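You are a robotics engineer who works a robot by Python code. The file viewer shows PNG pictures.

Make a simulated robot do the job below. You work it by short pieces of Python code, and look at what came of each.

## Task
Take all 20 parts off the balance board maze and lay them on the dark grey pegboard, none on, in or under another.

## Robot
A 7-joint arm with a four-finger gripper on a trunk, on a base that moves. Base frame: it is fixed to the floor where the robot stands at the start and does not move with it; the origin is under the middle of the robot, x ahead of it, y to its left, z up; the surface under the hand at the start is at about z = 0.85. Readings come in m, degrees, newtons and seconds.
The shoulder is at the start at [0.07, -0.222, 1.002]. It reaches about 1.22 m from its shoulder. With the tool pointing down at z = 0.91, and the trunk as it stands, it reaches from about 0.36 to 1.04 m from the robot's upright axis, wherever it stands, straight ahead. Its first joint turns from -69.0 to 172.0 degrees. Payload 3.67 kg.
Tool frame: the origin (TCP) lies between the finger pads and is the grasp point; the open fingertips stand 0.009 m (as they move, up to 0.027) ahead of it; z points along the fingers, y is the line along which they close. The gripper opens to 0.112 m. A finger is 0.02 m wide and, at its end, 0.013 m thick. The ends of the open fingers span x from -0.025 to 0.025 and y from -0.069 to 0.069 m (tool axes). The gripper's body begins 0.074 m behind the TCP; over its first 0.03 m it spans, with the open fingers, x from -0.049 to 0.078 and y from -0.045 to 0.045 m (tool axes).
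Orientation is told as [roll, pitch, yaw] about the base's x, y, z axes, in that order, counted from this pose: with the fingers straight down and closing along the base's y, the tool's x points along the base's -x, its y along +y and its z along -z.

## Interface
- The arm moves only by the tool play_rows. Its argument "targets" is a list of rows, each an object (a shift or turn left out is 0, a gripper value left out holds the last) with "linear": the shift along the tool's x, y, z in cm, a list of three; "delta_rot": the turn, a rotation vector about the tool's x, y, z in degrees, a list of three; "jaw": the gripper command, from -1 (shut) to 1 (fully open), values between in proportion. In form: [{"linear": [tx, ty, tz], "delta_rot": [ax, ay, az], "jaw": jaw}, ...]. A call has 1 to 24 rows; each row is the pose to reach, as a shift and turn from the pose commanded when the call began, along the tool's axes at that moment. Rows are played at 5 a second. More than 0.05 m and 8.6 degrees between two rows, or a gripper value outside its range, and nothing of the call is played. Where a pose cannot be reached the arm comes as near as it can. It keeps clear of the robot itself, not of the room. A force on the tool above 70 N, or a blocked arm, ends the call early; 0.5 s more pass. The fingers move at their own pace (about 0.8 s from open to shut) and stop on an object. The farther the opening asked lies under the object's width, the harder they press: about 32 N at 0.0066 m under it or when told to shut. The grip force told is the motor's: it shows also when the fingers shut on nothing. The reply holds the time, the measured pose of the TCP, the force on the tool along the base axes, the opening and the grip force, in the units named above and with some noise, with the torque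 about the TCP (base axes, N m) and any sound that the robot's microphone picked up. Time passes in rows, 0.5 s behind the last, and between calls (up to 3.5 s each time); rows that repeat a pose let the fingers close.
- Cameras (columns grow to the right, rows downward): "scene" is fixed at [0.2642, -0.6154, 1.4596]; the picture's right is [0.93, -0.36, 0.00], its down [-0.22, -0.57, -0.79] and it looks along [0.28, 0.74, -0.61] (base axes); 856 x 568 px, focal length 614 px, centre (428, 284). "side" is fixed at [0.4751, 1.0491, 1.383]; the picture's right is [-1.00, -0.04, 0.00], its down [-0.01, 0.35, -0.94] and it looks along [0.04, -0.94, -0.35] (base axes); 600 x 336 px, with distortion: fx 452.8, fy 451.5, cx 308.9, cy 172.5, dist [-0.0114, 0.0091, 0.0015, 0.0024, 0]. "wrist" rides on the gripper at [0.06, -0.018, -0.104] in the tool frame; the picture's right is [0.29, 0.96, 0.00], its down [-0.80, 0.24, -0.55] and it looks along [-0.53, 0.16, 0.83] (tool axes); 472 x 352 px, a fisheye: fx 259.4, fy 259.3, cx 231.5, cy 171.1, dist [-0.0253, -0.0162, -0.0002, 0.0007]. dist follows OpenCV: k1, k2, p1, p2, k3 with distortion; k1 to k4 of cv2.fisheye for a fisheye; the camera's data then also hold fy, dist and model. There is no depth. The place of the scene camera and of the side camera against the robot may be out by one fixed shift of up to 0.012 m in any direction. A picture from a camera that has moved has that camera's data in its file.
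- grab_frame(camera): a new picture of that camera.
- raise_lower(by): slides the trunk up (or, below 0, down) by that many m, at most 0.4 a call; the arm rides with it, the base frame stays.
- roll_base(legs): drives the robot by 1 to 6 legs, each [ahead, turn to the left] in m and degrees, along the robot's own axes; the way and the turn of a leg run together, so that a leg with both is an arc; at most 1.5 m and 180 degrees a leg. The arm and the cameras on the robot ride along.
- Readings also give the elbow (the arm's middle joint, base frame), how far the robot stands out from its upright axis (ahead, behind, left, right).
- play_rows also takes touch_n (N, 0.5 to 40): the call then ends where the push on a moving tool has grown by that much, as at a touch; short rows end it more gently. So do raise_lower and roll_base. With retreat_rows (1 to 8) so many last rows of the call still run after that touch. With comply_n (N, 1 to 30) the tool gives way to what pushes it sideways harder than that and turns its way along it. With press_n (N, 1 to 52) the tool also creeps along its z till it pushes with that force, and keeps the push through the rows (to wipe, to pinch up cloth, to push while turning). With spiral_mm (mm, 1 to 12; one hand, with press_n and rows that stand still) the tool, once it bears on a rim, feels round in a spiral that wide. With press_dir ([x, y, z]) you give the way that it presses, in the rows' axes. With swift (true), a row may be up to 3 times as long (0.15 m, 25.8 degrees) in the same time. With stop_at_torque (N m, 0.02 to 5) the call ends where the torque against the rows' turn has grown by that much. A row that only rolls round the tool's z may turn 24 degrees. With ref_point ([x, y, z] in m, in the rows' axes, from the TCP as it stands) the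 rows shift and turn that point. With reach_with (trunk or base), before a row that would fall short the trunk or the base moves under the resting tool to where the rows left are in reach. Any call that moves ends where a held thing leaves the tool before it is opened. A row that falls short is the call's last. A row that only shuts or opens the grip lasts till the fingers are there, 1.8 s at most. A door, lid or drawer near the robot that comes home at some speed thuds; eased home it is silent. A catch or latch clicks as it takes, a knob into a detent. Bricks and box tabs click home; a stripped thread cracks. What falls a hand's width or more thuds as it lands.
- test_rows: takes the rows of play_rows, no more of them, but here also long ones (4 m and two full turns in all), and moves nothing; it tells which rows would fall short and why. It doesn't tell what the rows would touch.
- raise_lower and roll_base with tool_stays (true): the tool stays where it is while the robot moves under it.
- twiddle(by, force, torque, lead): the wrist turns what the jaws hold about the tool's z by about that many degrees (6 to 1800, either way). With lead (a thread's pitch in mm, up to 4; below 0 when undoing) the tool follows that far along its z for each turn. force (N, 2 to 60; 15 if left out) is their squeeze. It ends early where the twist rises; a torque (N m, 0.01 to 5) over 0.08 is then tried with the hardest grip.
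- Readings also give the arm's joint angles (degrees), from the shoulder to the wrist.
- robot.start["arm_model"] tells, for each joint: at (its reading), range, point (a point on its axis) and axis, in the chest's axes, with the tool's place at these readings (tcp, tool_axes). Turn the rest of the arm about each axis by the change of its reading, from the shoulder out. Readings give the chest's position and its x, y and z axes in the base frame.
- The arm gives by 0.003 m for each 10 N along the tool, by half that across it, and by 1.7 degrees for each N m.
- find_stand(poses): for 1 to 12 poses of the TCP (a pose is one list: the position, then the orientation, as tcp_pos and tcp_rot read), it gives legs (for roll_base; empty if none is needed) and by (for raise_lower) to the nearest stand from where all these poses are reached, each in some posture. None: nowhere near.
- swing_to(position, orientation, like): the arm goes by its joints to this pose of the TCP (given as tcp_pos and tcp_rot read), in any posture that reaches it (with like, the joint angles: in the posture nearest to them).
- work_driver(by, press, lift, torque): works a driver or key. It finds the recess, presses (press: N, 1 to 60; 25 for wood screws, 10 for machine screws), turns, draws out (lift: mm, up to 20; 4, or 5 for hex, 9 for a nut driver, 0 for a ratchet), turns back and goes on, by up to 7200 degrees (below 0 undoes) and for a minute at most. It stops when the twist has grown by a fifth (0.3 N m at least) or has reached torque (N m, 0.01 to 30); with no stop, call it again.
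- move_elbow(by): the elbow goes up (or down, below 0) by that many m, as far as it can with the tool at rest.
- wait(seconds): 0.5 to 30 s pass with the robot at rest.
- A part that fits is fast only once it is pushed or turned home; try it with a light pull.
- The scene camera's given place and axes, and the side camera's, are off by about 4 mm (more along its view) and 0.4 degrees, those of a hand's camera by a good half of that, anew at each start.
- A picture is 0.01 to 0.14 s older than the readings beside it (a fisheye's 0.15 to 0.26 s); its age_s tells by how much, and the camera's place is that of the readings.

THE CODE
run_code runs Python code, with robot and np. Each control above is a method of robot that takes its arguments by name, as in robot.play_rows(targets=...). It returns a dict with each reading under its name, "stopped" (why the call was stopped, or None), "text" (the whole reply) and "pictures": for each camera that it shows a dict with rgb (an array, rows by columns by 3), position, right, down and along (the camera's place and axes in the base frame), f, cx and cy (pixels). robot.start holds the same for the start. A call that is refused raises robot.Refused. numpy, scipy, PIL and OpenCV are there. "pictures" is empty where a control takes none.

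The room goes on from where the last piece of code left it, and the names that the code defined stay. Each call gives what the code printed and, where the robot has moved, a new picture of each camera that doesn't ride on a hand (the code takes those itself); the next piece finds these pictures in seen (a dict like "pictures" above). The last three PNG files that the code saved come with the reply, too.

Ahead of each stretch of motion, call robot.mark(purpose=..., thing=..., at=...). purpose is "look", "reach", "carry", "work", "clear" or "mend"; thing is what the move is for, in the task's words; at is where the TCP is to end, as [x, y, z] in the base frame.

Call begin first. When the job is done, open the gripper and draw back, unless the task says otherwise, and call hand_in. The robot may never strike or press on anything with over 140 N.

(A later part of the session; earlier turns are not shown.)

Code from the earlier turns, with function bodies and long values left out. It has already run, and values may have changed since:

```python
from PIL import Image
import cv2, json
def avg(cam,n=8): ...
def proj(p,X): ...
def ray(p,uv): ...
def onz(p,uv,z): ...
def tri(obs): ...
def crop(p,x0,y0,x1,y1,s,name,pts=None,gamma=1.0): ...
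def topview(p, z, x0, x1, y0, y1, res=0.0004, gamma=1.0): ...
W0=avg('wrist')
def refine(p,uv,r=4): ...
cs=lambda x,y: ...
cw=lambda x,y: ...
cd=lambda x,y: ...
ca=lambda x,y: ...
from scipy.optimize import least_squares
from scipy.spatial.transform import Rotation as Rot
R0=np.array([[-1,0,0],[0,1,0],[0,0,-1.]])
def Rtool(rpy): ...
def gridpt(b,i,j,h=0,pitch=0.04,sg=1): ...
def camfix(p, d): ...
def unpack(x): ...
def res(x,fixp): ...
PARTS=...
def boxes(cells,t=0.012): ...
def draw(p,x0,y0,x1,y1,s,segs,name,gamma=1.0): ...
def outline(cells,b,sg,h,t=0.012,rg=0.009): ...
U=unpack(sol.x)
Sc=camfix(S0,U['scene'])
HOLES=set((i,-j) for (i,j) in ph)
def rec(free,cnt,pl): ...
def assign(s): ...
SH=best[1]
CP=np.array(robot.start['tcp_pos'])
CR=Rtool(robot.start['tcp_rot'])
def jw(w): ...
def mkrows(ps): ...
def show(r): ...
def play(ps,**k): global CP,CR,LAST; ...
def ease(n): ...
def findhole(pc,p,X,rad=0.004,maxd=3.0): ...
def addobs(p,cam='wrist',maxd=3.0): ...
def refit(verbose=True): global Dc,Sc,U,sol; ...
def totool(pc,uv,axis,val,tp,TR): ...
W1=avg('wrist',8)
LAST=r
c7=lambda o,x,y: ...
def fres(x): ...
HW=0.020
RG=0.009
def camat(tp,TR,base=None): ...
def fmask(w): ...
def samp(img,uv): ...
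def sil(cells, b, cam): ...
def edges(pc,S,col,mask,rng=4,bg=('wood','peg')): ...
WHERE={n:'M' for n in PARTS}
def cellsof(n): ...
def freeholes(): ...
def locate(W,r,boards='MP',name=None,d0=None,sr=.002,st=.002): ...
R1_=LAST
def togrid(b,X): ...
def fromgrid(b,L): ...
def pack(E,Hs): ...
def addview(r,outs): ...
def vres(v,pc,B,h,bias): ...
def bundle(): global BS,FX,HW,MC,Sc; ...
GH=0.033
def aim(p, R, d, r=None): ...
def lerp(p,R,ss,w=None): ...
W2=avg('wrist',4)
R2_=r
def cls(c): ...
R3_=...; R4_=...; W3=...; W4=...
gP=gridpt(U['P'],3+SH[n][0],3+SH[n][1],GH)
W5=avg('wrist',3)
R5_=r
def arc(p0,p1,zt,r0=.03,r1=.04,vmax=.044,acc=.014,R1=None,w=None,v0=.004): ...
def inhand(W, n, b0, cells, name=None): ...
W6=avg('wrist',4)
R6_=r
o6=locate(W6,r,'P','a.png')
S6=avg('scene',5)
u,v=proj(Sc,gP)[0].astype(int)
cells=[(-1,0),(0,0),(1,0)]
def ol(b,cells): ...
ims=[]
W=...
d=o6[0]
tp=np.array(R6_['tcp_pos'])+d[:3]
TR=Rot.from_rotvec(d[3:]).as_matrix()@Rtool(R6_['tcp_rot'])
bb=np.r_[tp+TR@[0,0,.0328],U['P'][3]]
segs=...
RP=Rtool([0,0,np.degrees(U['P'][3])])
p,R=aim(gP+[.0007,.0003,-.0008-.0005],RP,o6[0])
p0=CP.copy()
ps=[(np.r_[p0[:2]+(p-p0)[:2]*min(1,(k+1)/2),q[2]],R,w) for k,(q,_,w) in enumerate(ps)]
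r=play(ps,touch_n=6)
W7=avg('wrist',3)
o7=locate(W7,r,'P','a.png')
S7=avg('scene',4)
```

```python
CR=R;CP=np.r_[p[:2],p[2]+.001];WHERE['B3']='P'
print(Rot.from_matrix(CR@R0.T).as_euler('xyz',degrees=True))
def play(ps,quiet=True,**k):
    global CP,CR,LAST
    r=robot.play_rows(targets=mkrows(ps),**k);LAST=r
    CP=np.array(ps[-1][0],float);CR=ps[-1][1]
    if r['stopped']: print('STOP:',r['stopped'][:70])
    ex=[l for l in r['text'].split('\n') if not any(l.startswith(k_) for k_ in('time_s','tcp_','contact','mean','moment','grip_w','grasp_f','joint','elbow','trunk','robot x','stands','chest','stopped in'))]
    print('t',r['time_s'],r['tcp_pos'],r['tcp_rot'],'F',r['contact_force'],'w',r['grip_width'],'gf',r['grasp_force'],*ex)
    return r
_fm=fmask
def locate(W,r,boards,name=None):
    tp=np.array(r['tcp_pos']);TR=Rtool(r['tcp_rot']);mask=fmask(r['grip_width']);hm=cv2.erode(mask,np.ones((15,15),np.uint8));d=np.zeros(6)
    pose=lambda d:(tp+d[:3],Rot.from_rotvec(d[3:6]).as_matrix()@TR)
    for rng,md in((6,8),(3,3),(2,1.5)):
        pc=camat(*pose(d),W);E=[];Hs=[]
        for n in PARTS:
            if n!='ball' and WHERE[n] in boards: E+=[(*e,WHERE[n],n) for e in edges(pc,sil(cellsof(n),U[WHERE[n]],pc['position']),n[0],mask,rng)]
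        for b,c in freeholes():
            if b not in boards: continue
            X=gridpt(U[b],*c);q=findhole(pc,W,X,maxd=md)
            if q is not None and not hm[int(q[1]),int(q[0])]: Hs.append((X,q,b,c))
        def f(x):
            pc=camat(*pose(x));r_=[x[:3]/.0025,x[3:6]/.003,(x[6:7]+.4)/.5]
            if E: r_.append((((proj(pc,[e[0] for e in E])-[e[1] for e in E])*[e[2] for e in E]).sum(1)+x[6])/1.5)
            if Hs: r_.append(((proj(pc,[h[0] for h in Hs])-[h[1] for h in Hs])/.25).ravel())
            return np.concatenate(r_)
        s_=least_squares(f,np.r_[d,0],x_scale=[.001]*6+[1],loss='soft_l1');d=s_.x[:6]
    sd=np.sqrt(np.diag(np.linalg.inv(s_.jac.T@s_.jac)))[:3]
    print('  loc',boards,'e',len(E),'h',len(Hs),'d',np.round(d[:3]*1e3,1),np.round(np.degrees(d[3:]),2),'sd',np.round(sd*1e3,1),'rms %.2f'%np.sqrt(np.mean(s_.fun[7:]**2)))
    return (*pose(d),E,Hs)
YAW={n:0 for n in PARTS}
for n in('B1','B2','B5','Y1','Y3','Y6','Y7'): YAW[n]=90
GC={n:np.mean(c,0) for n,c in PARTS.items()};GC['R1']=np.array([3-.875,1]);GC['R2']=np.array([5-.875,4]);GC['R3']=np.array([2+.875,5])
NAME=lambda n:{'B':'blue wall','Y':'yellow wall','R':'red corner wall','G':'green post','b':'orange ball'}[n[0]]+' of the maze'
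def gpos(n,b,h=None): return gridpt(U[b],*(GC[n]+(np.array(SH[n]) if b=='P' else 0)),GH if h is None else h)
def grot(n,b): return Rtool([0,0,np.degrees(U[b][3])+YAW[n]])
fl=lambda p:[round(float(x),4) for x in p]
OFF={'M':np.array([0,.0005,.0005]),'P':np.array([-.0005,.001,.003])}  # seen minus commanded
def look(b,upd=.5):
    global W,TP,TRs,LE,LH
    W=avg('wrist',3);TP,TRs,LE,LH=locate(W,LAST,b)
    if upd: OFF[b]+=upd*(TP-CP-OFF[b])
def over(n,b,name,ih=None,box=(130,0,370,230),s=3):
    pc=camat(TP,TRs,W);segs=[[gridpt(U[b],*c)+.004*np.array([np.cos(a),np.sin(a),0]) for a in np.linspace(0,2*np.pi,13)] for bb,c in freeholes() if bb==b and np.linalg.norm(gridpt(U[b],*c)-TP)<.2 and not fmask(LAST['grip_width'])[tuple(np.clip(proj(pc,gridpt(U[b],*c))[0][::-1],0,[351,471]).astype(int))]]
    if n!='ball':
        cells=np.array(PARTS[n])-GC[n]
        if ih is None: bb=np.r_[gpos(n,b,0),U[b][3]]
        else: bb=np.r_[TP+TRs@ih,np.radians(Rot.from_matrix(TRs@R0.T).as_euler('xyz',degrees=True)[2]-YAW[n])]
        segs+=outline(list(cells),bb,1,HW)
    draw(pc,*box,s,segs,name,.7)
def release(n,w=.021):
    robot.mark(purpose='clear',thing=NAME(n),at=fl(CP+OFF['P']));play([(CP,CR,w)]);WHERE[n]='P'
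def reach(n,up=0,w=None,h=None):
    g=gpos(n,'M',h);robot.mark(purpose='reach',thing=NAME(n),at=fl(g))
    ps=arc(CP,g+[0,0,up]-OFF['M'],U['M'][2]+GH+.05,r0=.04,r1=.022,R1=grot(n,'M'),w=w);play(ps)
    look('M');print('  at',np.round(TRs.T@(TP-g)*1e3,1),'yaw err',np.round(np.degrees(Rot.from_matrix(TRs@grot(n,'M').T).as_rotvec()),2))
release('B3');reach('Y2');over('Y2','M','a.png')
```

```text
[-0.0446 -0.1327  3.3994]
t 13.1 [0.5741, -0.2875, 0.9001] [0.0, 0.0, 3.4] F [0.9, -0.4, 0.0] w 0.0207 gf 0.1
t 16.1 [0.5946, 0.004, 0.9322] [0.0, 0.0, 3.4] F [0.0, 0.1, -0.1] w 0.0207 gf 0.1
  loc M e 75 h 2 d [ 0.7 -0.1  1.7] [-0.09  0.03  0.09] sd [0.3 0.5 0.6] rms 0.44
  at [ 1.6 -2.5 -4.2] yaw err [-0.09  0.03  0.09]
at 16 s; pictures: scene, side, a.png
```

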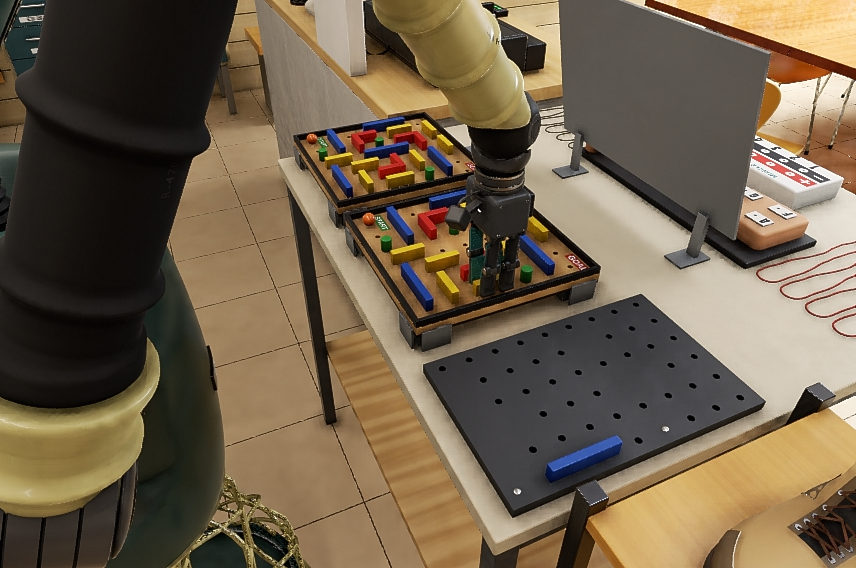

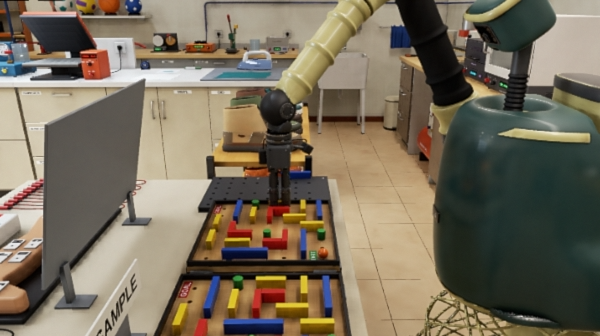

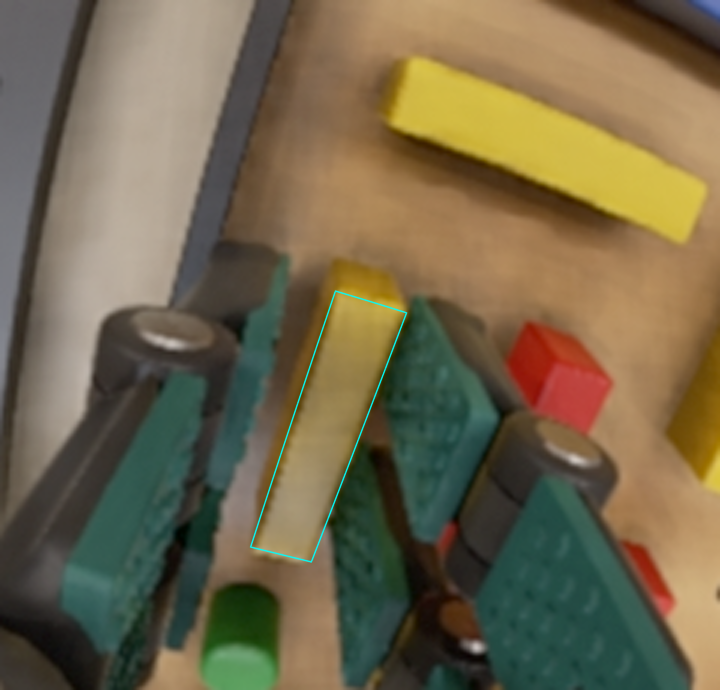

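```python
CP=CP+[0,0,.0027]
OFF={'M':np.array([-.0007,-.0012,.0003]),'P':np.array([-.0005,.0012,.0005])}
_arc=arc
def arc(*a,**k):
    ps=_arc(*a,**k);p,R,w=ps[-1];q=ps[-2][0];dv=(q-p)/np.linalg.norm(q-p)
    ps[-2]=(q+dv*.0012,)+ps[-2][1:]
    return ps[:-1]+[(p+dv*.0008,R,w),(p,R,w)]
def look(b):
    global W,TP,TRs,LE,LH
    W=avg('wrist',3);TP,TRs,LE,LH=locate(W,LAST,b);print('  seen-cmd',np.round((TP-CP)*1e3,1))
IH={}
def grip(n,shift=None,w=0.0,h=None):
    ps=[] if shift is None else [(CP+np.array(shift),CR,None)]
    q=CP if shift is None else CP+np.array(shift)
    play(ps+[(q,CR,w)]);look('M');ih=TRs.T@(gpos(n,'M',0)-TP);print('  part in hand',np.round(ih*1e3,1));IH[n]=ih
def carry(n,ihy=-.0002,bx=.0004,hov=.016):
    ih=IH[n].copy();ih[1]=ihy;ih[0]+=bx;IH[n]=ih;WHERE[n]='H'
    R=grot(n,'P');g=gpos(n,'P',0)-R@ih;robot.mark(purpose='carry',thing=NAME(n),at=fl(g))
    play(arc(CP,g+[0,0,hov]-OFF['P'],CP[2]+.052,r0=.028,r1=.04,R1=R));look('P')
    print('  hover',np.round((TP-g)*1e3,1),'rot err',np.round(np.degrees(Rot.from_matrix(TRs@R.T).as_rotvec()),2))
def scn(n,b,name,s=7):
    S=avg('scene',3);u,v=proj(Sc,gpos(n,b,.02))[0].astype(int);crop(S,u-50,v-35,u+50,v+35,s,name,gamma=.6)
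def duo(n,b,ih=None):
    over(n,b,'t1.png',ih,box=(160,20,340,230),s=3);scn(n,b,'t2.png',9)
    a=np.array(Image.open('t1.png'));c=np.array(Image.open('t2.png'));Image.fromarray(np.concatenate([a,c[:,:]],1)).save('a.png')
    import os;os.remove('t1.png');os.remove('t2.png')
grip('Y2',shift=[.001,.0018,-.003])
if .010<LAST['grip_width']<.014: carry('Y2');duo('Y2','P',IH['Y2'])
```

```text
t 16.8 [0.5983, 0.0072, 0.9294] [0.0, 0.0, 3.4] F [-0.2, 0.6, 1.6] w 0.0119 gf 31.5
  loc M e 75 h 2 d [-0.1 -0.8  1.5] [-0.12 -0.02  0.09] sd [0.3 0.5 0.7] rms 0.44
  seen-cmd [ 0.4 -1.4  2. ]
  part in hand [ 1.4  0.2 34.2]
t 18.9 [0.6243, -0.0824, 0.9189] [0.0, 0.0, 3.4] F [0.6, -0.1, -0.1] w 0.0119 gf 31.6
  loc P e 0 h 16 d [ 0.6 -1.1 -1.1] [ 0.08  0.07 -0.02] sd [0.1 0.1 0.3] rms 0.26
  seen-cmd [ 0.7 -0.7 -0.3]
  hover [ 1.2 -1.9 15.2] rot err [0.08 0.07 0.07]
at 19 s; pictures: scene, side, a.png
```

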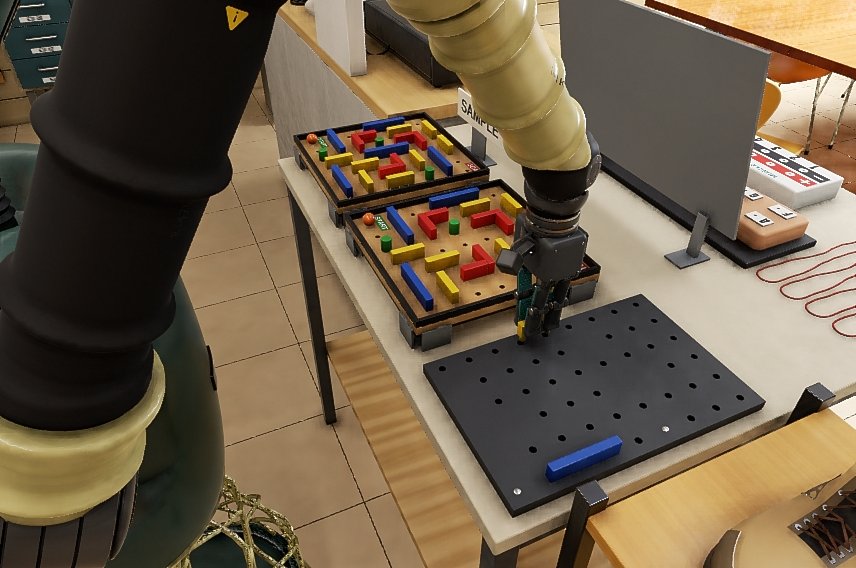

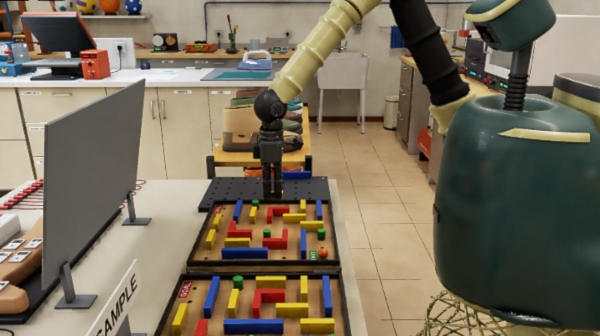

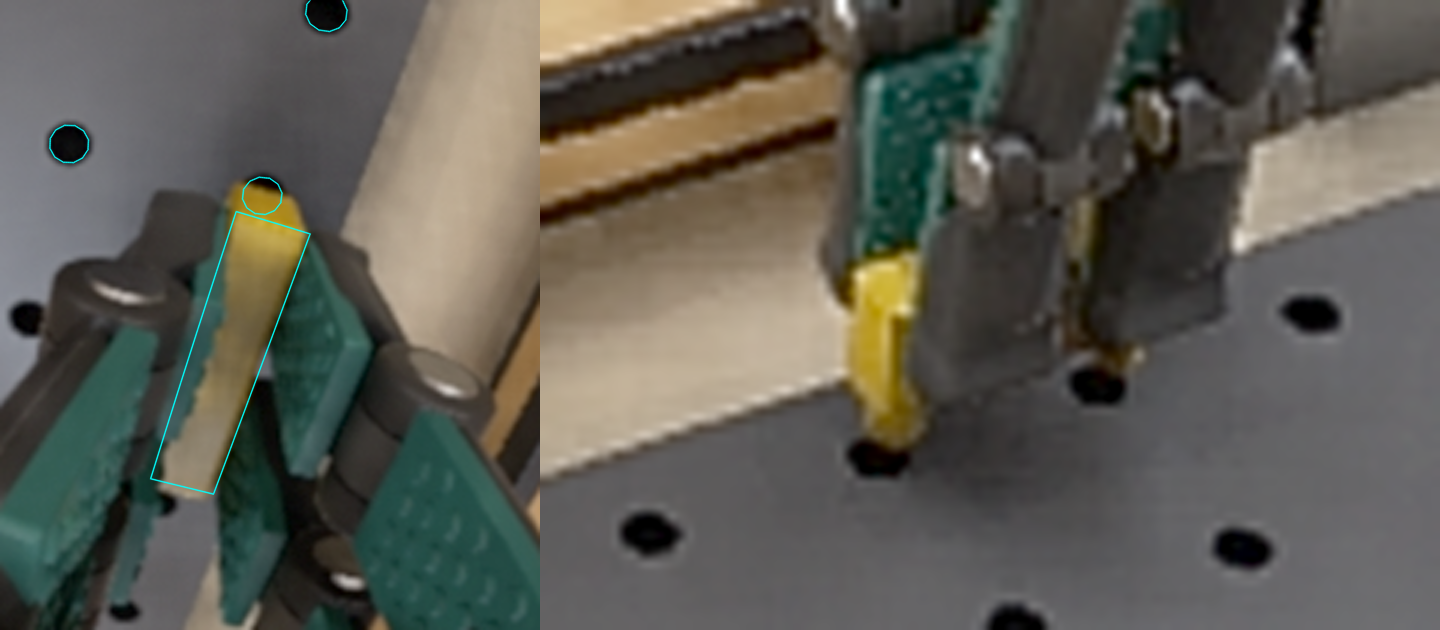

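```python
def nearend(W,n,ih):
    # tool x of the grip point, from the lower edge of the end that faces the camera
    pc=camat(np.zeros(3),np.eye(3),W);c=(np.array(PARTS[n])-GC[n])*.04
    c=np.array([[-a,b] if YAW[n]==0 else [-b,-a] for a,b in c]);ex=c[np.abs(c[:,1])<1e-6][:,0].max()+(.006 if len(c)>1 else RG)
    xs=np.arange(.006,-.006,-.0001);out=[]
    for y in((-.002,0,.002) if len(c)>1 else(0,)):
        C=samp(W['rgb'].astype(np.float32),proj(pc,[[ih[0]+ex+x,ih[1]+y,ih[2]] for x in xs])[None])[0];k=C.max(1)-C.min(1)
        k=k-np.median(k[:10]);gr=k[8:]-k[:-8];gr[k[:-8]>12]=0;i=int(np.argmax(gr));lv=k[min(i+20,len(k)-1)]
        out.append(ih[0]+xs[int(np.argmax(k>lv/2))])
    return np.array(out)
print(nearend(W6,'B3',[0,-.0003,.0322])*1e3,nearend(W7,'B3',[0,-.0003,.0322])*1e3)
IH['Y2'][2]=.0333;print(nearend(W,'Y2',IH['Y2'])*1e3,IH['Y2'])
def seat(n,k=.8,tn=6):
    global CP
    R=grot(n,'P');g=gpos(n,'P',0)-R@IH[n];e=g-TP;p0=CP.copy();p=CP+np.r_[k*e[:2],e[2]-.0008]
    ps=[(np.r_[p0[:2]+(p-p0)[:2]*min(1,(i+1)/1.5),p0[2]+(p-p0)[2]*f],CR,None) for i,f in enumerate([.15,.35,.58,.8,1])]
    r=play(ps,touch_n=tn)
    if r['stopped']: CP[2]=r['tcp_pos'][2]
    look('P');e=(TP-g)*1e3;print('  seat',np.round(e,1));return abs(e[2])<2.5
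x=np.median(nearend(W,'Y2',IH['Y2']))
if abs(x-IH['Y2'][0])<.0015: IH['Y2'][0]=x
ok=seat('Y2');duo('Y2','P',IH['Y2'])
```

```text
[0.8 0.8 0.7] [0.8 0.7 0.7]
[1.8106 1.8106 1.9106] [ 0.0018 -0.0002  0.0333]
t 20.3 [0.6233, -0.0797, 0.9014] [0.0, 0.1, 3.4] F [-0.6, -0.4, -0.2] w 0.0119 gf 31.6
  loc P e 0 h 14 d [ 0.3 -1.9  3. ] [ 0.04 -0.05 -0.03] sd [0.1 0.1 0.3] rms 0.35
  seen-cmd [ 0.3 -0.3  3.1]
  seat [-0.1  0.1  2.7]
at 20 s; pictures: scene, side, a.png
```

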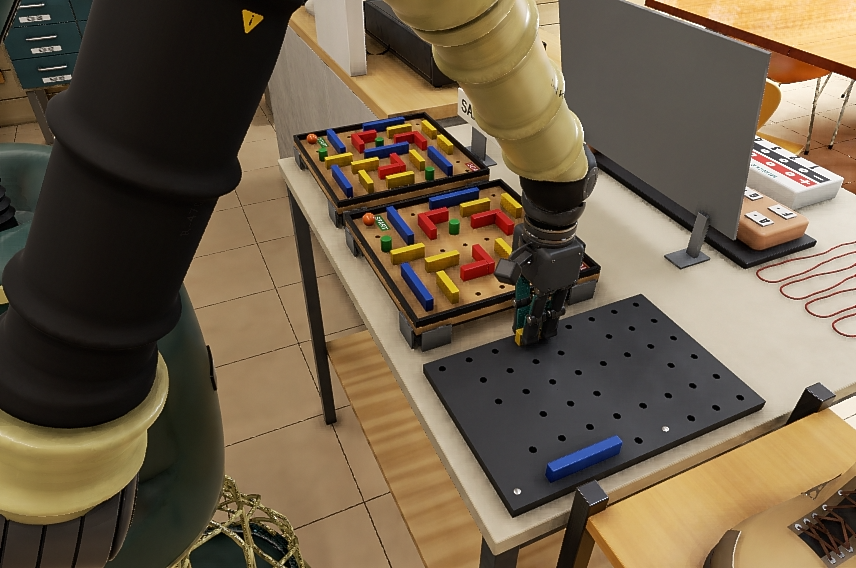

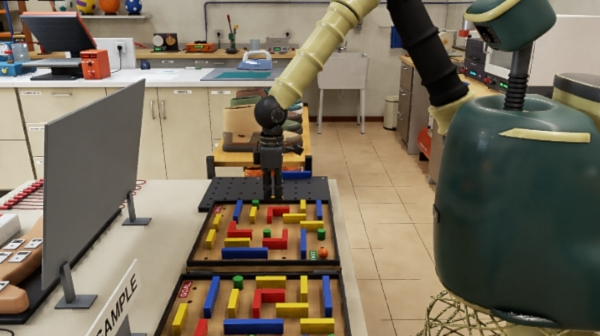

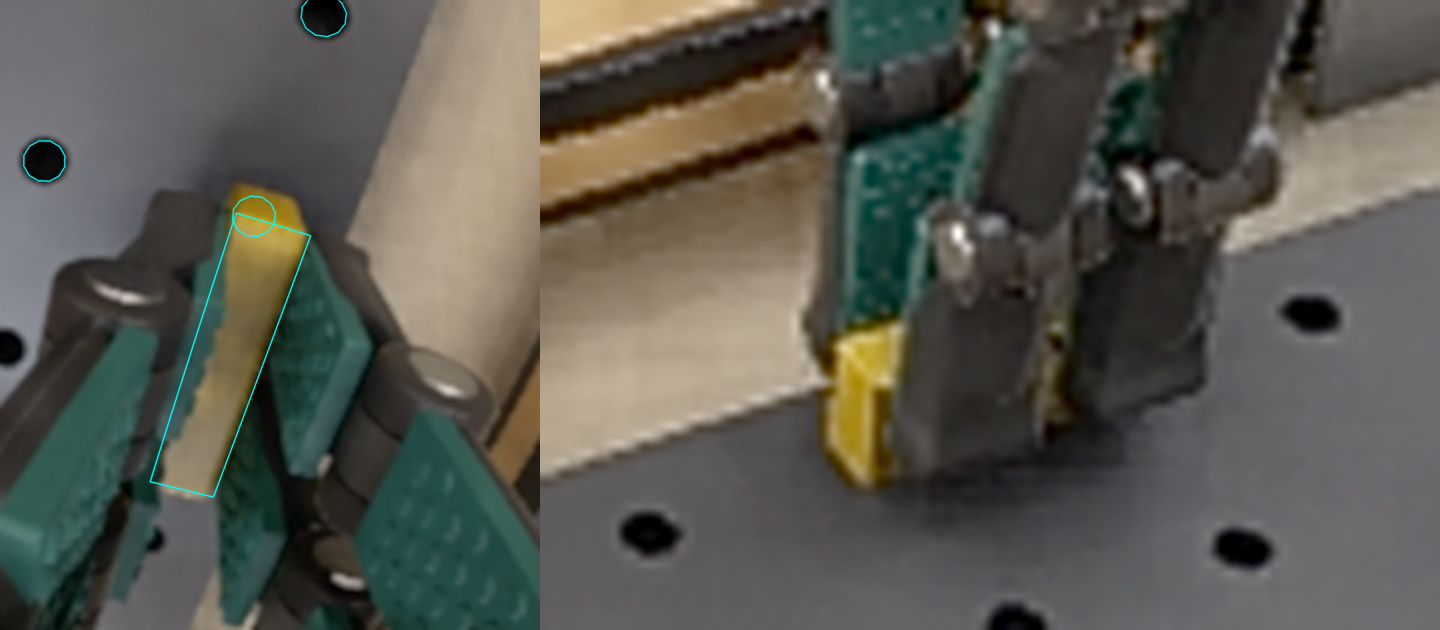

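```python
OFF={'M':np.array([-.0003,-.0012,.0005]),'P':np.array([0,.0003,.0003])}
def seat(n,k=.8,tn=6):
    global CP
    R=grot(n,'P');g=gpos(n,'P',0)-R@IH[n];e=g-TP;p0=CP.copy();p=CP+np.r_[k*e[:2],e[2]-.0012]
    ps=[(np.r_[p0[:2]+(p-p0)[:2]*min(1,(i+1)/1.5),p0[2]+(p-p0)[2]*f],CR,None) for i,f in enumerate([.15,.38,.62,.84,.96,1])]
    r=play(ps,touch_n=tn)
    if r['stopped']: CP[2]=r['tcp_pos'][2]
    look('P');e=(TP-g)*1e3;print('  seat',np.round(e,1));return abs(e[2])<2.5
def fetch(n):
    g=gpos(n,'M');e=TRs.T@(g-TP)
    if np.abs(e).max()>.004: print('large offset');over(n,'M','a.png');return False
    sh=TRs@np.array([0,e[1],0]) if abs(e[1])>.0012 else None
    grip(n,sh)
    if not .010<LAST['grip_width']<.0145: print('odd width');over(n,'M','a.png');return False
    carry(n);xs=nearend(W,n,IH[n]);print('  near end',np.round(xs*1e3,1),'vs',round(IH[n][0]*1e3,1))
    if abs(np.median(xs)-IH[n][0])>.0015: duo(n,'P',IH[n]);return False
    IH[n][0]=np.median(xs)
    if np.abs(TP-(gpos(n,'P',0)-grot(n,'P')@IH[n]))[:2].max()>.004: duo(n,'P',IH[n]);return False
    ok=seat(n,tn=4 if n[0]=='R' else 6);duo(n,'P',IH[n]);return ok
release('Y2');reach('Y4');ok=fetch('Y4');print(ok)
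```

```text
t 20.8 [0.6234, -0.08, 0.9012] [0.0, 0.0, 3.4] F [0.5, 0.0, -0.3] w 0.0211 gf 0.1
t 23.4 [0.5532, 0.084, 0.9287] [0.0, 0.1, 3.4] F [0.2, -0.1, -0.2] w 0.0211 gf 0.1
  loc M e 46 h 4 d [-0.5  1.7  1.7] [ 0.07 -0.06  0.03] sd [0.1 0.2 0.2] rms 0.48
  seen-cmd [0.3 0.6 1.2]
  at [-0.7  1.7 -0.7] yaw err [0.06 0.04 0.03]
t 24.1 [0.5531, 0.0853, 0.9287] [0.2, 0.2, 3.3] F [0.2, 0.6, 0.5] w 0.0118 gf 31.6
  loc M e 47 h 4 d [ 0.2 -1.7  1.3] [-0.02 -0.06  0.15] sd [0.2 0.2 0.2] rms 0.47
  seen-cmd [0.8 0.2 0.8]
  part in hand [ 1.1  0.3 33.3]
t 27.5 [0.5516, -0.2441, 0.9175] [0.1, 0.2, 3.3] F [-0.3, -0.1, 0.0] w 0.0118 gf 32.1
  loc P e 3 h 6 d [-0.4 -1.1  0.6] [ 0.01 -0.08  0.03] sd [0.3 0.3 0.5] rms 0.26
  seen-cmd [-1.5  1.1  0.6]
  hover [-1.5  0.8 16.3] rot err [0.1  0.13 0.02]
  near end [1.7 1.5 1.5] vs 1.5
t 29.0 [0.5527, -0.2462, 0.9017] [0.2, 0.1, 3.3] F [-0.9, 1.7, 4.3] w 0.0118 gf 31.9
  loc P e 2 h 6 d [ 0.2 -0.7 -0.3] [-0.02 -0.04  0.05] sd [0.3 0.3 0.5] rms 0.14
  seen-cmd [-1.1  0.   1.5]
  seat [ 0.2 -0.9 -0.3]
True
at 29 s; pictures: scene, side, a.png
```

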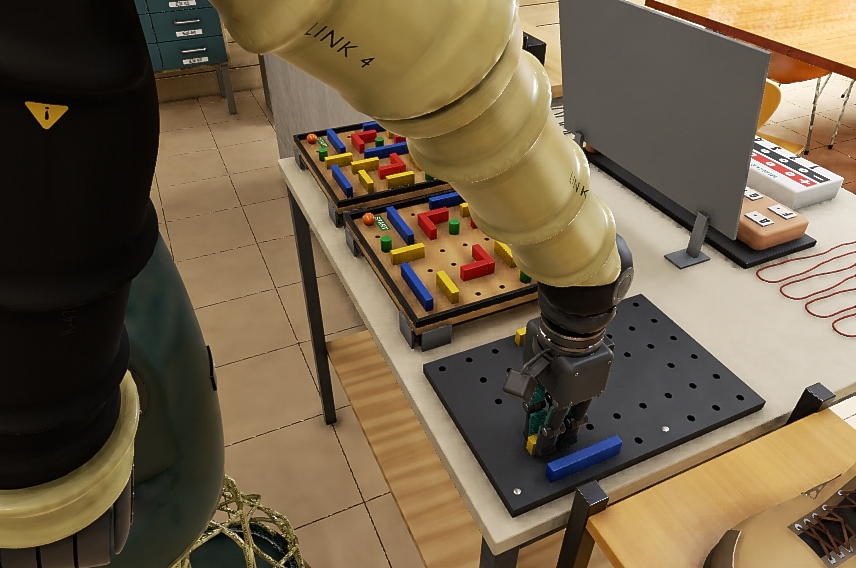

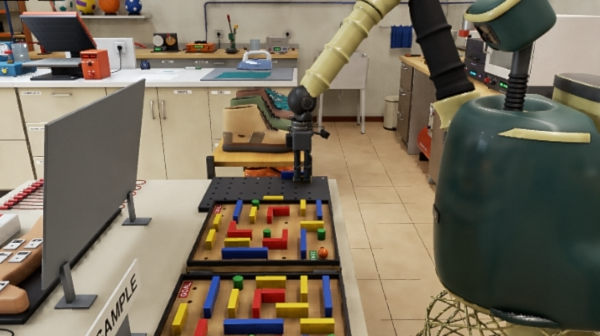

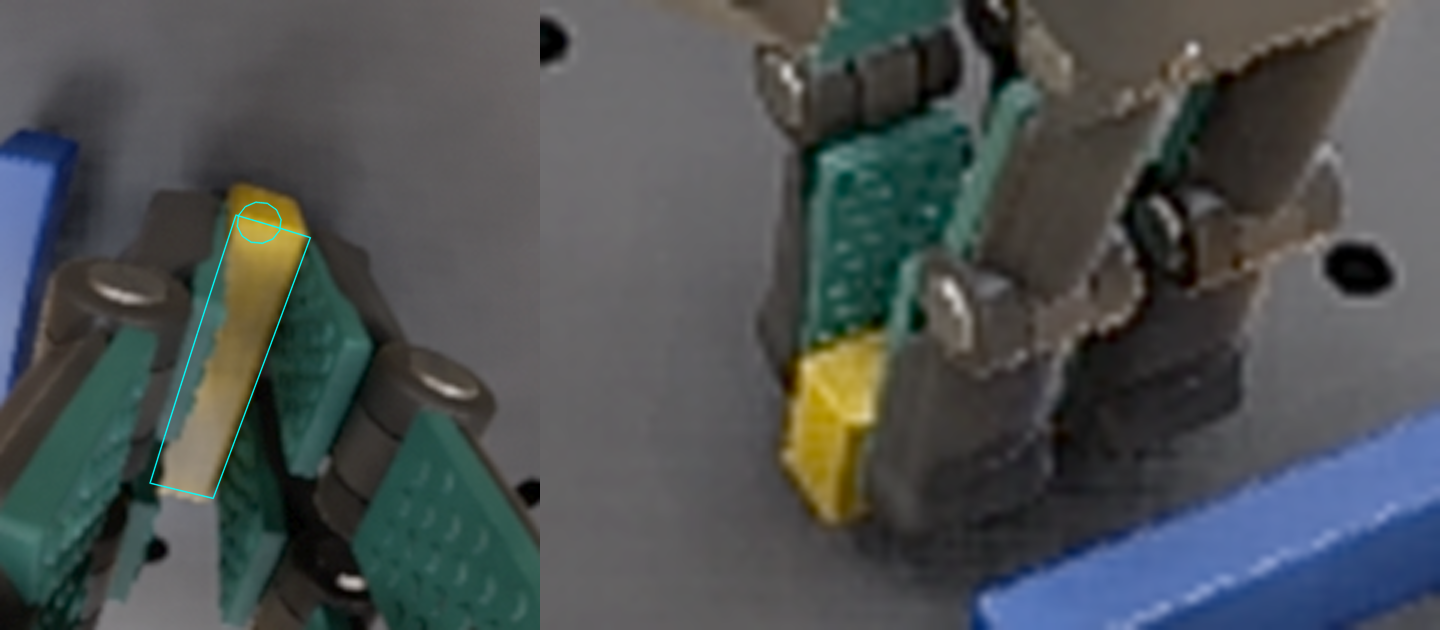

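```python
OFF={'M':np.array([0,-.0003,.0008]),'P':np.array([-.0005,.0003,.0003])}
def run(prev,names):
    for n in names:
        print('==',n);release(prev);reach(n)
        if not fetch(n): print('HALT at',n);return
        prev=n
    print('seated',prev)
run('Y4',['Y5','Y8'])
```

```text
== Y5
t 30.0 [0.5527, -0.2466, 0.9015] [0.2, 0.2, 3.3] F [-0.4, -0.4, 0.6] w 0.021 gf 0.0
t 33.2 [0.5103, 0.1235, 0.9283] [0.1, 0.2, 3.3] F [-0.4, 0.1, 0.2] w 0.021 gf 0.1
  loc M e 19 h 2 d [-0.2 -1.5  4.3] [-0.05  0.    0.1 ] sd [0.2 0.4 0.3] rms 0.32
  seen-cmd [0.3 0.2 3.7]
  at [-0.3  0.5 -2.9] yaw err [ 0.03  0.21 -0.  ]
t 33.8 [0.5097, 0.1219, 0.9291] [0.2, 0.2, 3.3] F [0.1, 0.0, -0.5] w 0.0119 gf 31.8
  loc M e 22 h 3 d [ 1.  -0.2  1.6] [-0.07 -0.04  0.11] sd [0.2 0.4 0.3] rms 0.21
  seen-cmd [ 0.9 -0.1  1.8]
  part in hand [ 0.9 -0.2 34. ]
t 36.5 [0.5435, -0.0876, 0.9178] [0.2, 0.2, 3.3] F [0.1, 1.1, -0.1] w 0.0119 gf 31.5
  loc P e 0 h 14 d [-0.3 -1.7  0.4] [-0.04 -0.12  0.09] sd [0.1 0.1 0.3] rms 0.31
  seen-cmd [-0.6 -2.7  0.1]
  hover [-0.1 -3.  15.8] rot err [0.15 0.09 0.08]
  near end [1.6 1.7 1.7] vs 1.3
STOP: stopped in row 4: the force on the tool changed by as much as was aske
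t 37.8 [0.5449, -0.085, 0.9109] [0.1, 0.3, 3.3] F [-0.9, 0.4, 1.6] w 0.0119 gf 32.2
  loc P e 0 h 14 d [-1.4 -0.5  0.9] [-0.01 -0.12  0.05] sd [0.1 0.1 0.3] rms 0.65
  seen-cmd [-0.6 -1.3  0.9]
  seat [-0.1  0.8  9.4]
HALT at Y5
at 38 s; pictures: scene, side, a.png
```

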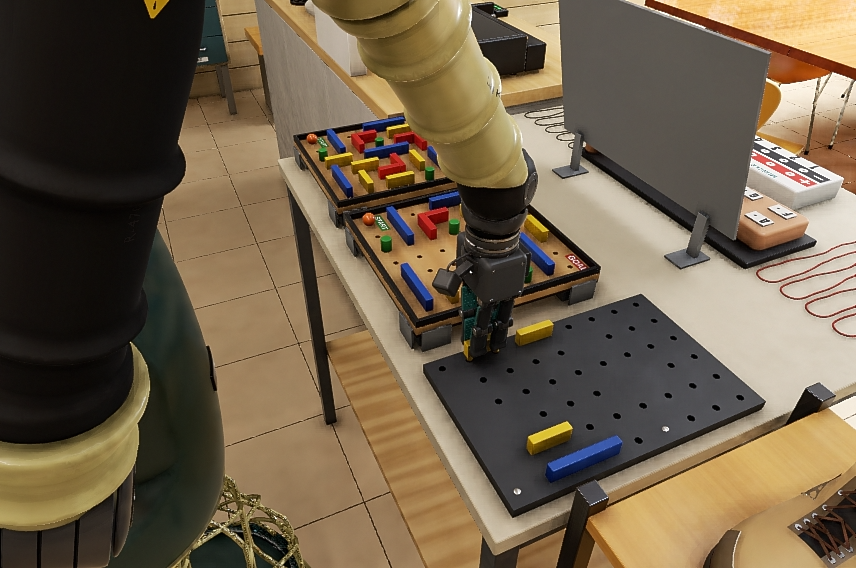

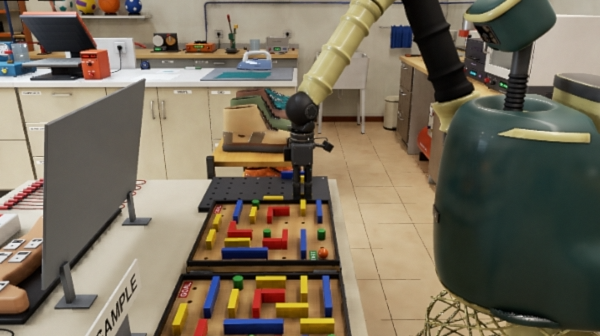

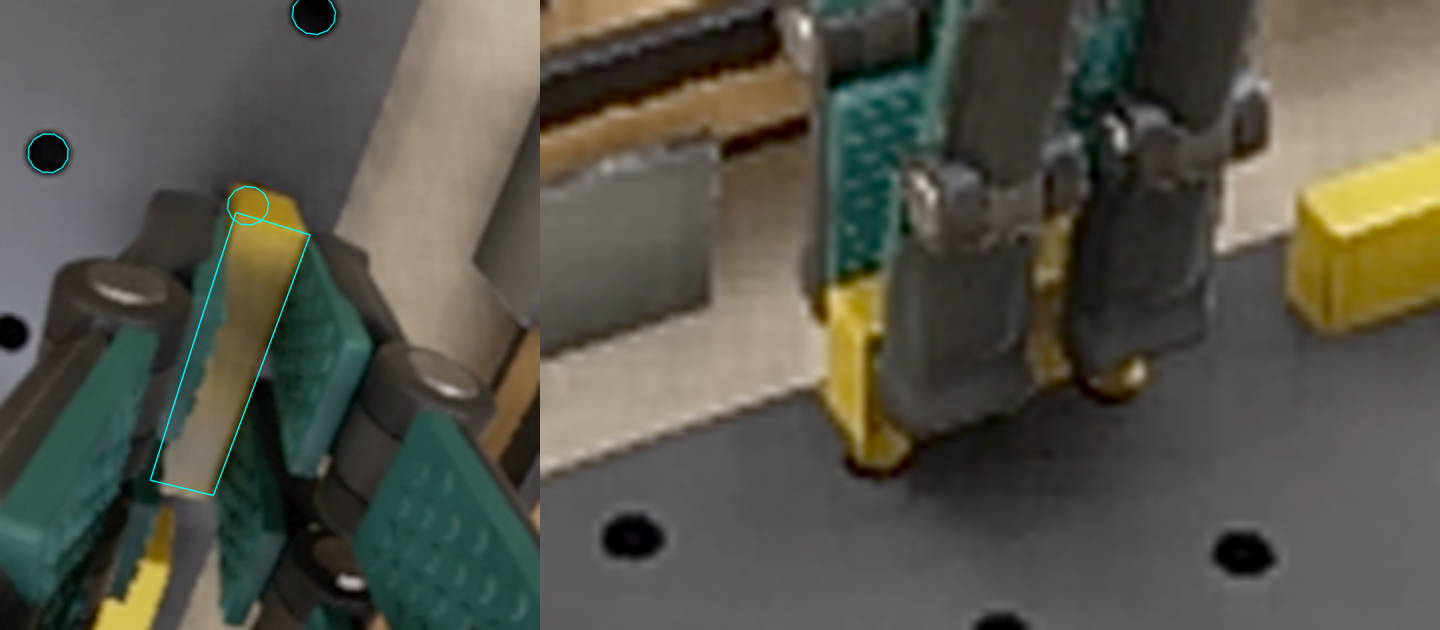

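```python
def mend(n,tn=6):
    global CP
    R=grot(n,'P');g=gpos(n,'P',0)-R@IH[n];e=g-TP;print('  mend',np.round(e*1e3,1))
    robot.mark(purpose='mend',thing=NAME(n),at=fl(g))
    q=CP+np.r_[e[:2],.0008];p=CP+np.r_[e[:2],e[2]-.0012]
    r=play([(q,CR,None)]+[(q+(p-q)*f,CR,None) for f in(.1,.4,.75,.95,1)],touch_n=tn)
    if r['stopped']: CP[2]=r['tcp_pos'][2]
    look('P');e=(TP-g)*1e3;print('  seat',np.round(e,1));duo(n,'P',IH[n]);return abs(e[2])<2.5
IH['Y5'][1]=.00025
print(mend('Y5'))
```

```text
mend [ 0.2 -1.2 -9.4]
t 39.2 [0.5431, -0.0855, 0.9011] [0.2, 0.3, 3.3] F [-3.0, -1.0, -0.3] w 0.0119 gf 31.6
  loc P e 0 h 12 d [ 0.6 -1.   1.9] [ 0.   -0.01  0.09] sd [0.1 0.1 0.3] rms 0.24
  seen-cmd [-0.6 -1.1  2.7]
  seat [0.  0.2 0.6]
True
at 39 s; pictures: scene, side, a.png
```

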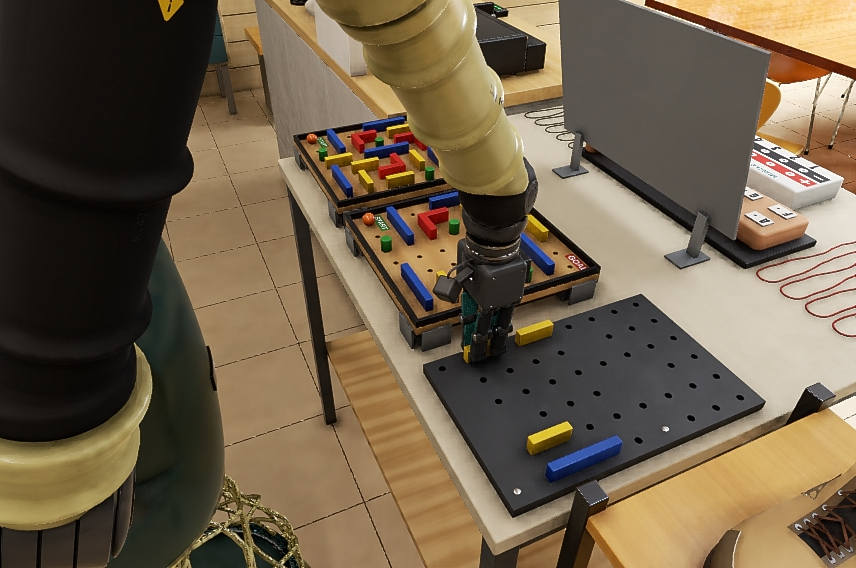

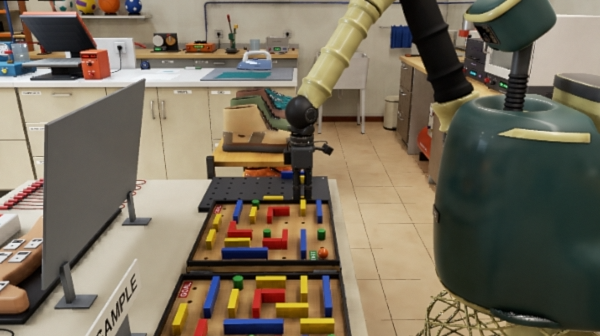

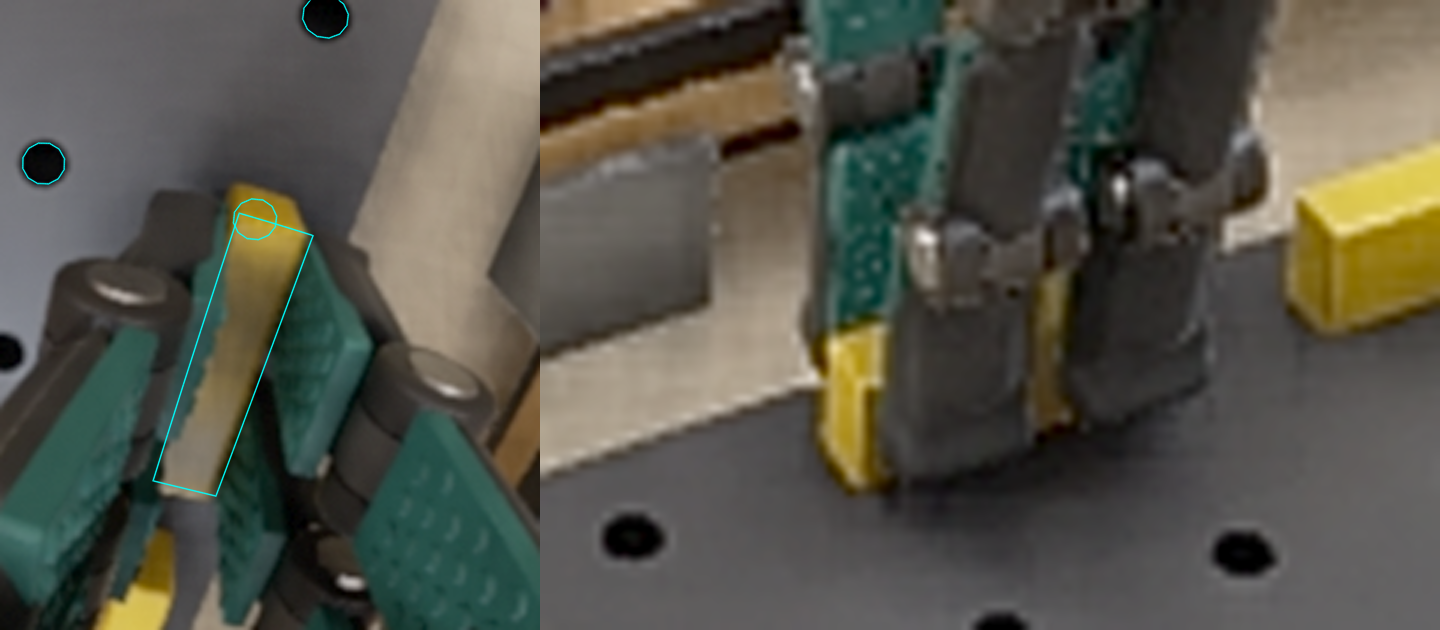

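```python
def arc(p0,p1,zt,r0=.03,r1=.04,vmax=.044,acc=.014,dec=.006,R1=None,w=None,v0=.004):
    p0=np.array(p0,float);p1=np.array(p1,float);a=np.r_[p0[:2],zt];b=np.r_[p1[:2],zt];L=np.linalg.norm(b-a);u=(b-a)/max(L,1e-9)
    r0=min(r0,zt-p0[2]);r1=min(r1,zt-p1[2]);l0=min(.05,L/2);l1=min(.05,L/2);t=np.linspace(0,1,60)[:,None];Z=np.array([0,0,1.])
    bez=lambda A,B,C:(1-t)**2*A+2*t*(1-t)*B+t*t*C;lin=lambda A,B:A+(B-A)*t
    P=np.concatenate([lin(p0,a-r0*Z),bez(a-r0*Z,a,a+l0*u),lin(a+l0*u,b-l1*u),bez(b-l1*u,b,b-r1*Z),lin(b-r1*Z,p1)])
    S=np.r_[0,np.cumsum(np.linalg.norm(np.diff(P,axis=0),axis=1))];s_=np.linspace(0,S[-1],1500);P=np.stack([np.interp(s_,S,P[:,k]) for k in range(3)],1)
    lat=np.clip((P-a)@u/max(L,1e-9),0,1);rv=Rot.from_matrix((CR if R1 is None else R1)@CR.T).as_rotvec();ang=np.degrees(np.linalg.norm(rv))
    rem=S[-1]-s_
    v=np.minimum(np.minimum(vmax,np.sqrt(v0**2+2*acc*s_)),np.minimum(np.sqrt(2*dec*rem+1e-6),.0006+1.1*rem))
    if ang>1: v=np.minimum(v,8.0/np.maximum(ang*np.gradient(lat,s_),1e-6))
    T=np.r_[0,np.cumsum(np.diff(s_)/((v[1:]+v[:-1])/2))];N=int(np.ceil(T[-1]));tt=np.arange(1,N+1)*T[-1]/N;out=[]
    for x in tt:
        f=np.interp(x,T,lat);out.append((np.array([np.interp(x,T,P[:,k]) for k in range(3)]),Rot.from_rotvec(rv*f).as_matrix()@CR,w(f) if callable(w) else w))
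    assert len(out)<=24,len(out)
    return out
_carry=carry
def carry(n): _carry(n,ihy=.00025,hov=.015)
OFF={'M':np.array([.0003,-.0002,.001]),'P':np.array([-.0004,-.0003,.0003])}
def seat(n,tn=6):
    global CP
    R=grot(n,'P');g=gpos(n,'P',0)-R@IH[n];al=np.array([.75,.6,1]);off=al*(TP-CP)+(1-al)*OFF['P'];p0=CP.copy();p=g-off-[0,0,.0014]
    ps=[(np.r_[p0[:2]+(p-p0)[:2]*min(1,(i+1)/1.5),p0[2]+(p-p0)[2]*f],CR,None) for i,f in enumerate([.1,.3,.58,.84,.96,1])]
    r=play(ps,touch_n=tn)
    if r['stopped']: CP[2]=r['tcp_pos'][2]
    look('P');e=(TP-g)*1e3;print('  seat',np.round(e,1));return abs(e[2])<2.5
_ne=nearend
def nearend(W,n,ih): return _ne(W,n,ih)-(.0003 if n[0]!='B' else 0)
print(np.round(np.diff([q[0] for q in arc(CP,gpos('Y8','M'),.98,r0=.04,r1=.022)],axis=0)*1e3,1).T)
run('Y5',['Y8','B4'])
```

```text
[[  0.    3.7  14.8  15.9  15.9  15.9  15.7  13.8  11.7   9.3   3.5   0.    0.    0.    0. ]
 [  0.    9.1  36.5  39.2  39.2  39.2  38.5  34.   28.9  22.8   8.7   0.    0.    0.    0. ]
 [ 23.3  33.7  12.4   0.    0.    0.    0.    0.   -0.7  -6.4 -16.4 -14.5  -8.3  -3.   -1. ]]
== Y8
t 40.1 [0.5433, -0.0857, 0.901] [0.2, 0.3, 3.3] F [0.2, -0.4, -0.1] w 0.0214 gf 0.0
t 43.8 [0.6635, 0.211, 0.9299] [0.2, 0.3, 3.3] F [0.8, 0.6, -0.8] w 0.0214 gf 0.1
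  loc M e 44 h 2 d [ 1.2 -1.3  0.2] [ 0.   -0.04  0.06] sd [0.3 0.2 0.4] rms 0.66
  seen-cmd [ 0.3 -1.4  1.4]
  at [ 0.1 -1.2 -0.5] yaw err [ 0.18  0.27 -0.04]
t 44.3 [0.6635, 0.2111, 0.9298] [0.2, 0.3, 3.3] F [0.0, 0.6, 0.1] w 0.0124 gf 32.4
  loc M e 48 h 2 d [ 1.2 -1.2  0.1] [-0.01 -0.03  0.07] sd [0.3 0.2 0.4] rms 0.62
  seen-cmd [ 0.3 -1.1  1.2]
  part in hand [-0.2  0.8 33.2]
t 47.7 [0.7419, -0.0753, 0.9157] [0.2, 0.3, 3.3] F [1.3, 0.1, -1.4] w 0.0124 gf 32.1
  loc P e 0 h 10 d [-0.1  0.4  0.5] [-0.05 -0.06  0.05] sd [0.2 0.1 0.3] rms 0.23
  seen-cmd [-0.6  0.  -0.2]
  hover [-0.2  0.3 14.5] rot err [0.13 0.25 0.04]
  near end [0.2 0.2 0.1] vs 0.2
t 49.2 [0.7427, -0.0749, 0.9008] [0.2, 0.3, 3.3] F [0.3, 0.6, 0.3] w 0.0124 gf 31.5
  loc P e 0 h 10 d [-1.  -1.   1.6] [-0.02 -0.04  0.05] sd [0.1 0.1 0.3] rms 0.21
  seen-cmd [-0.7 -0.8  1.9]
  seat [-0.2 -0.6  0.7]
== B4
t 49.7 [0.7428, -0.0753, 0.9005] [0.2, 0.3, 3.3] F [-0.4, 0.1, 0.0] w 0.0216 gf 0.1
t 53.3 [0.6409, 0.2498, 0.9276] [0.2, 0.3, 3.3] F [0.8, 0.0, 0.2] w 0.0216 gf 0.0
  loc M e 31 h 2 d [ 0.8 -0.3  1.3] [-0.01  0.02  0.05] sd [0.4 0.3 0.6] rms 0.62
  seen-cmd [-0.4 -0.2  0.2]
  at [0.7 0.  0.8] yaw err [ 0.17  0.33 -0.05]
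t 53.9 [0.6411, 0.2498, 0.9275] [0.2, 0.3, 3.3] F [1.0, -0.1, -0.7] w 0.0122 gf 31.7
  loc M e 29 h 2 d [ 0.7 -0.4  0.9] [0.01 0.04 0.03] sd [0.4 0.3 0.6] rms 0.60
  seen-cmd [-0.3 -0.4 -0.3]
  part in hand [-0.8  0.1 31.7]
t 58.7 [0.7731, -0.2718, 0.9143] [0.2, 0.1, 3.3] F [0.1, 0.2, -1.1] w 0.0122 gf 31.6
  loc P e 6 h 11 d [-0.9 -1.7  0.7] [-0.1  -0.12  0.05] sd [0.2 0.2 0.4] rms 0.25
  seen-cmd [-1.1  0.   0.2]
  hover [-0.7  0.3 14.9] rot err [ 0.1  -0.01  0.04]
  near end [-0.4 -0.4 -0.4] vs -0.4
t 60.2 [0.772, -0.2731, 0.8994] [0.2, 0.2, 3.3] F [-0.5, 1.4, 1.9] w 0.0122 gf 32.1
  loc P e 9 h 11 d [-0.3 -1.1  1.6] [ 0.01 -0.23  0.07] sd [0.2 0.1 0.4] rms 0.32
  seen-cmd [-2.1 -0.6  2.4]
  seat [-1.1 -0.4  0.8]
seated B4
at 60 s; pictures: scene, side, a.png
```

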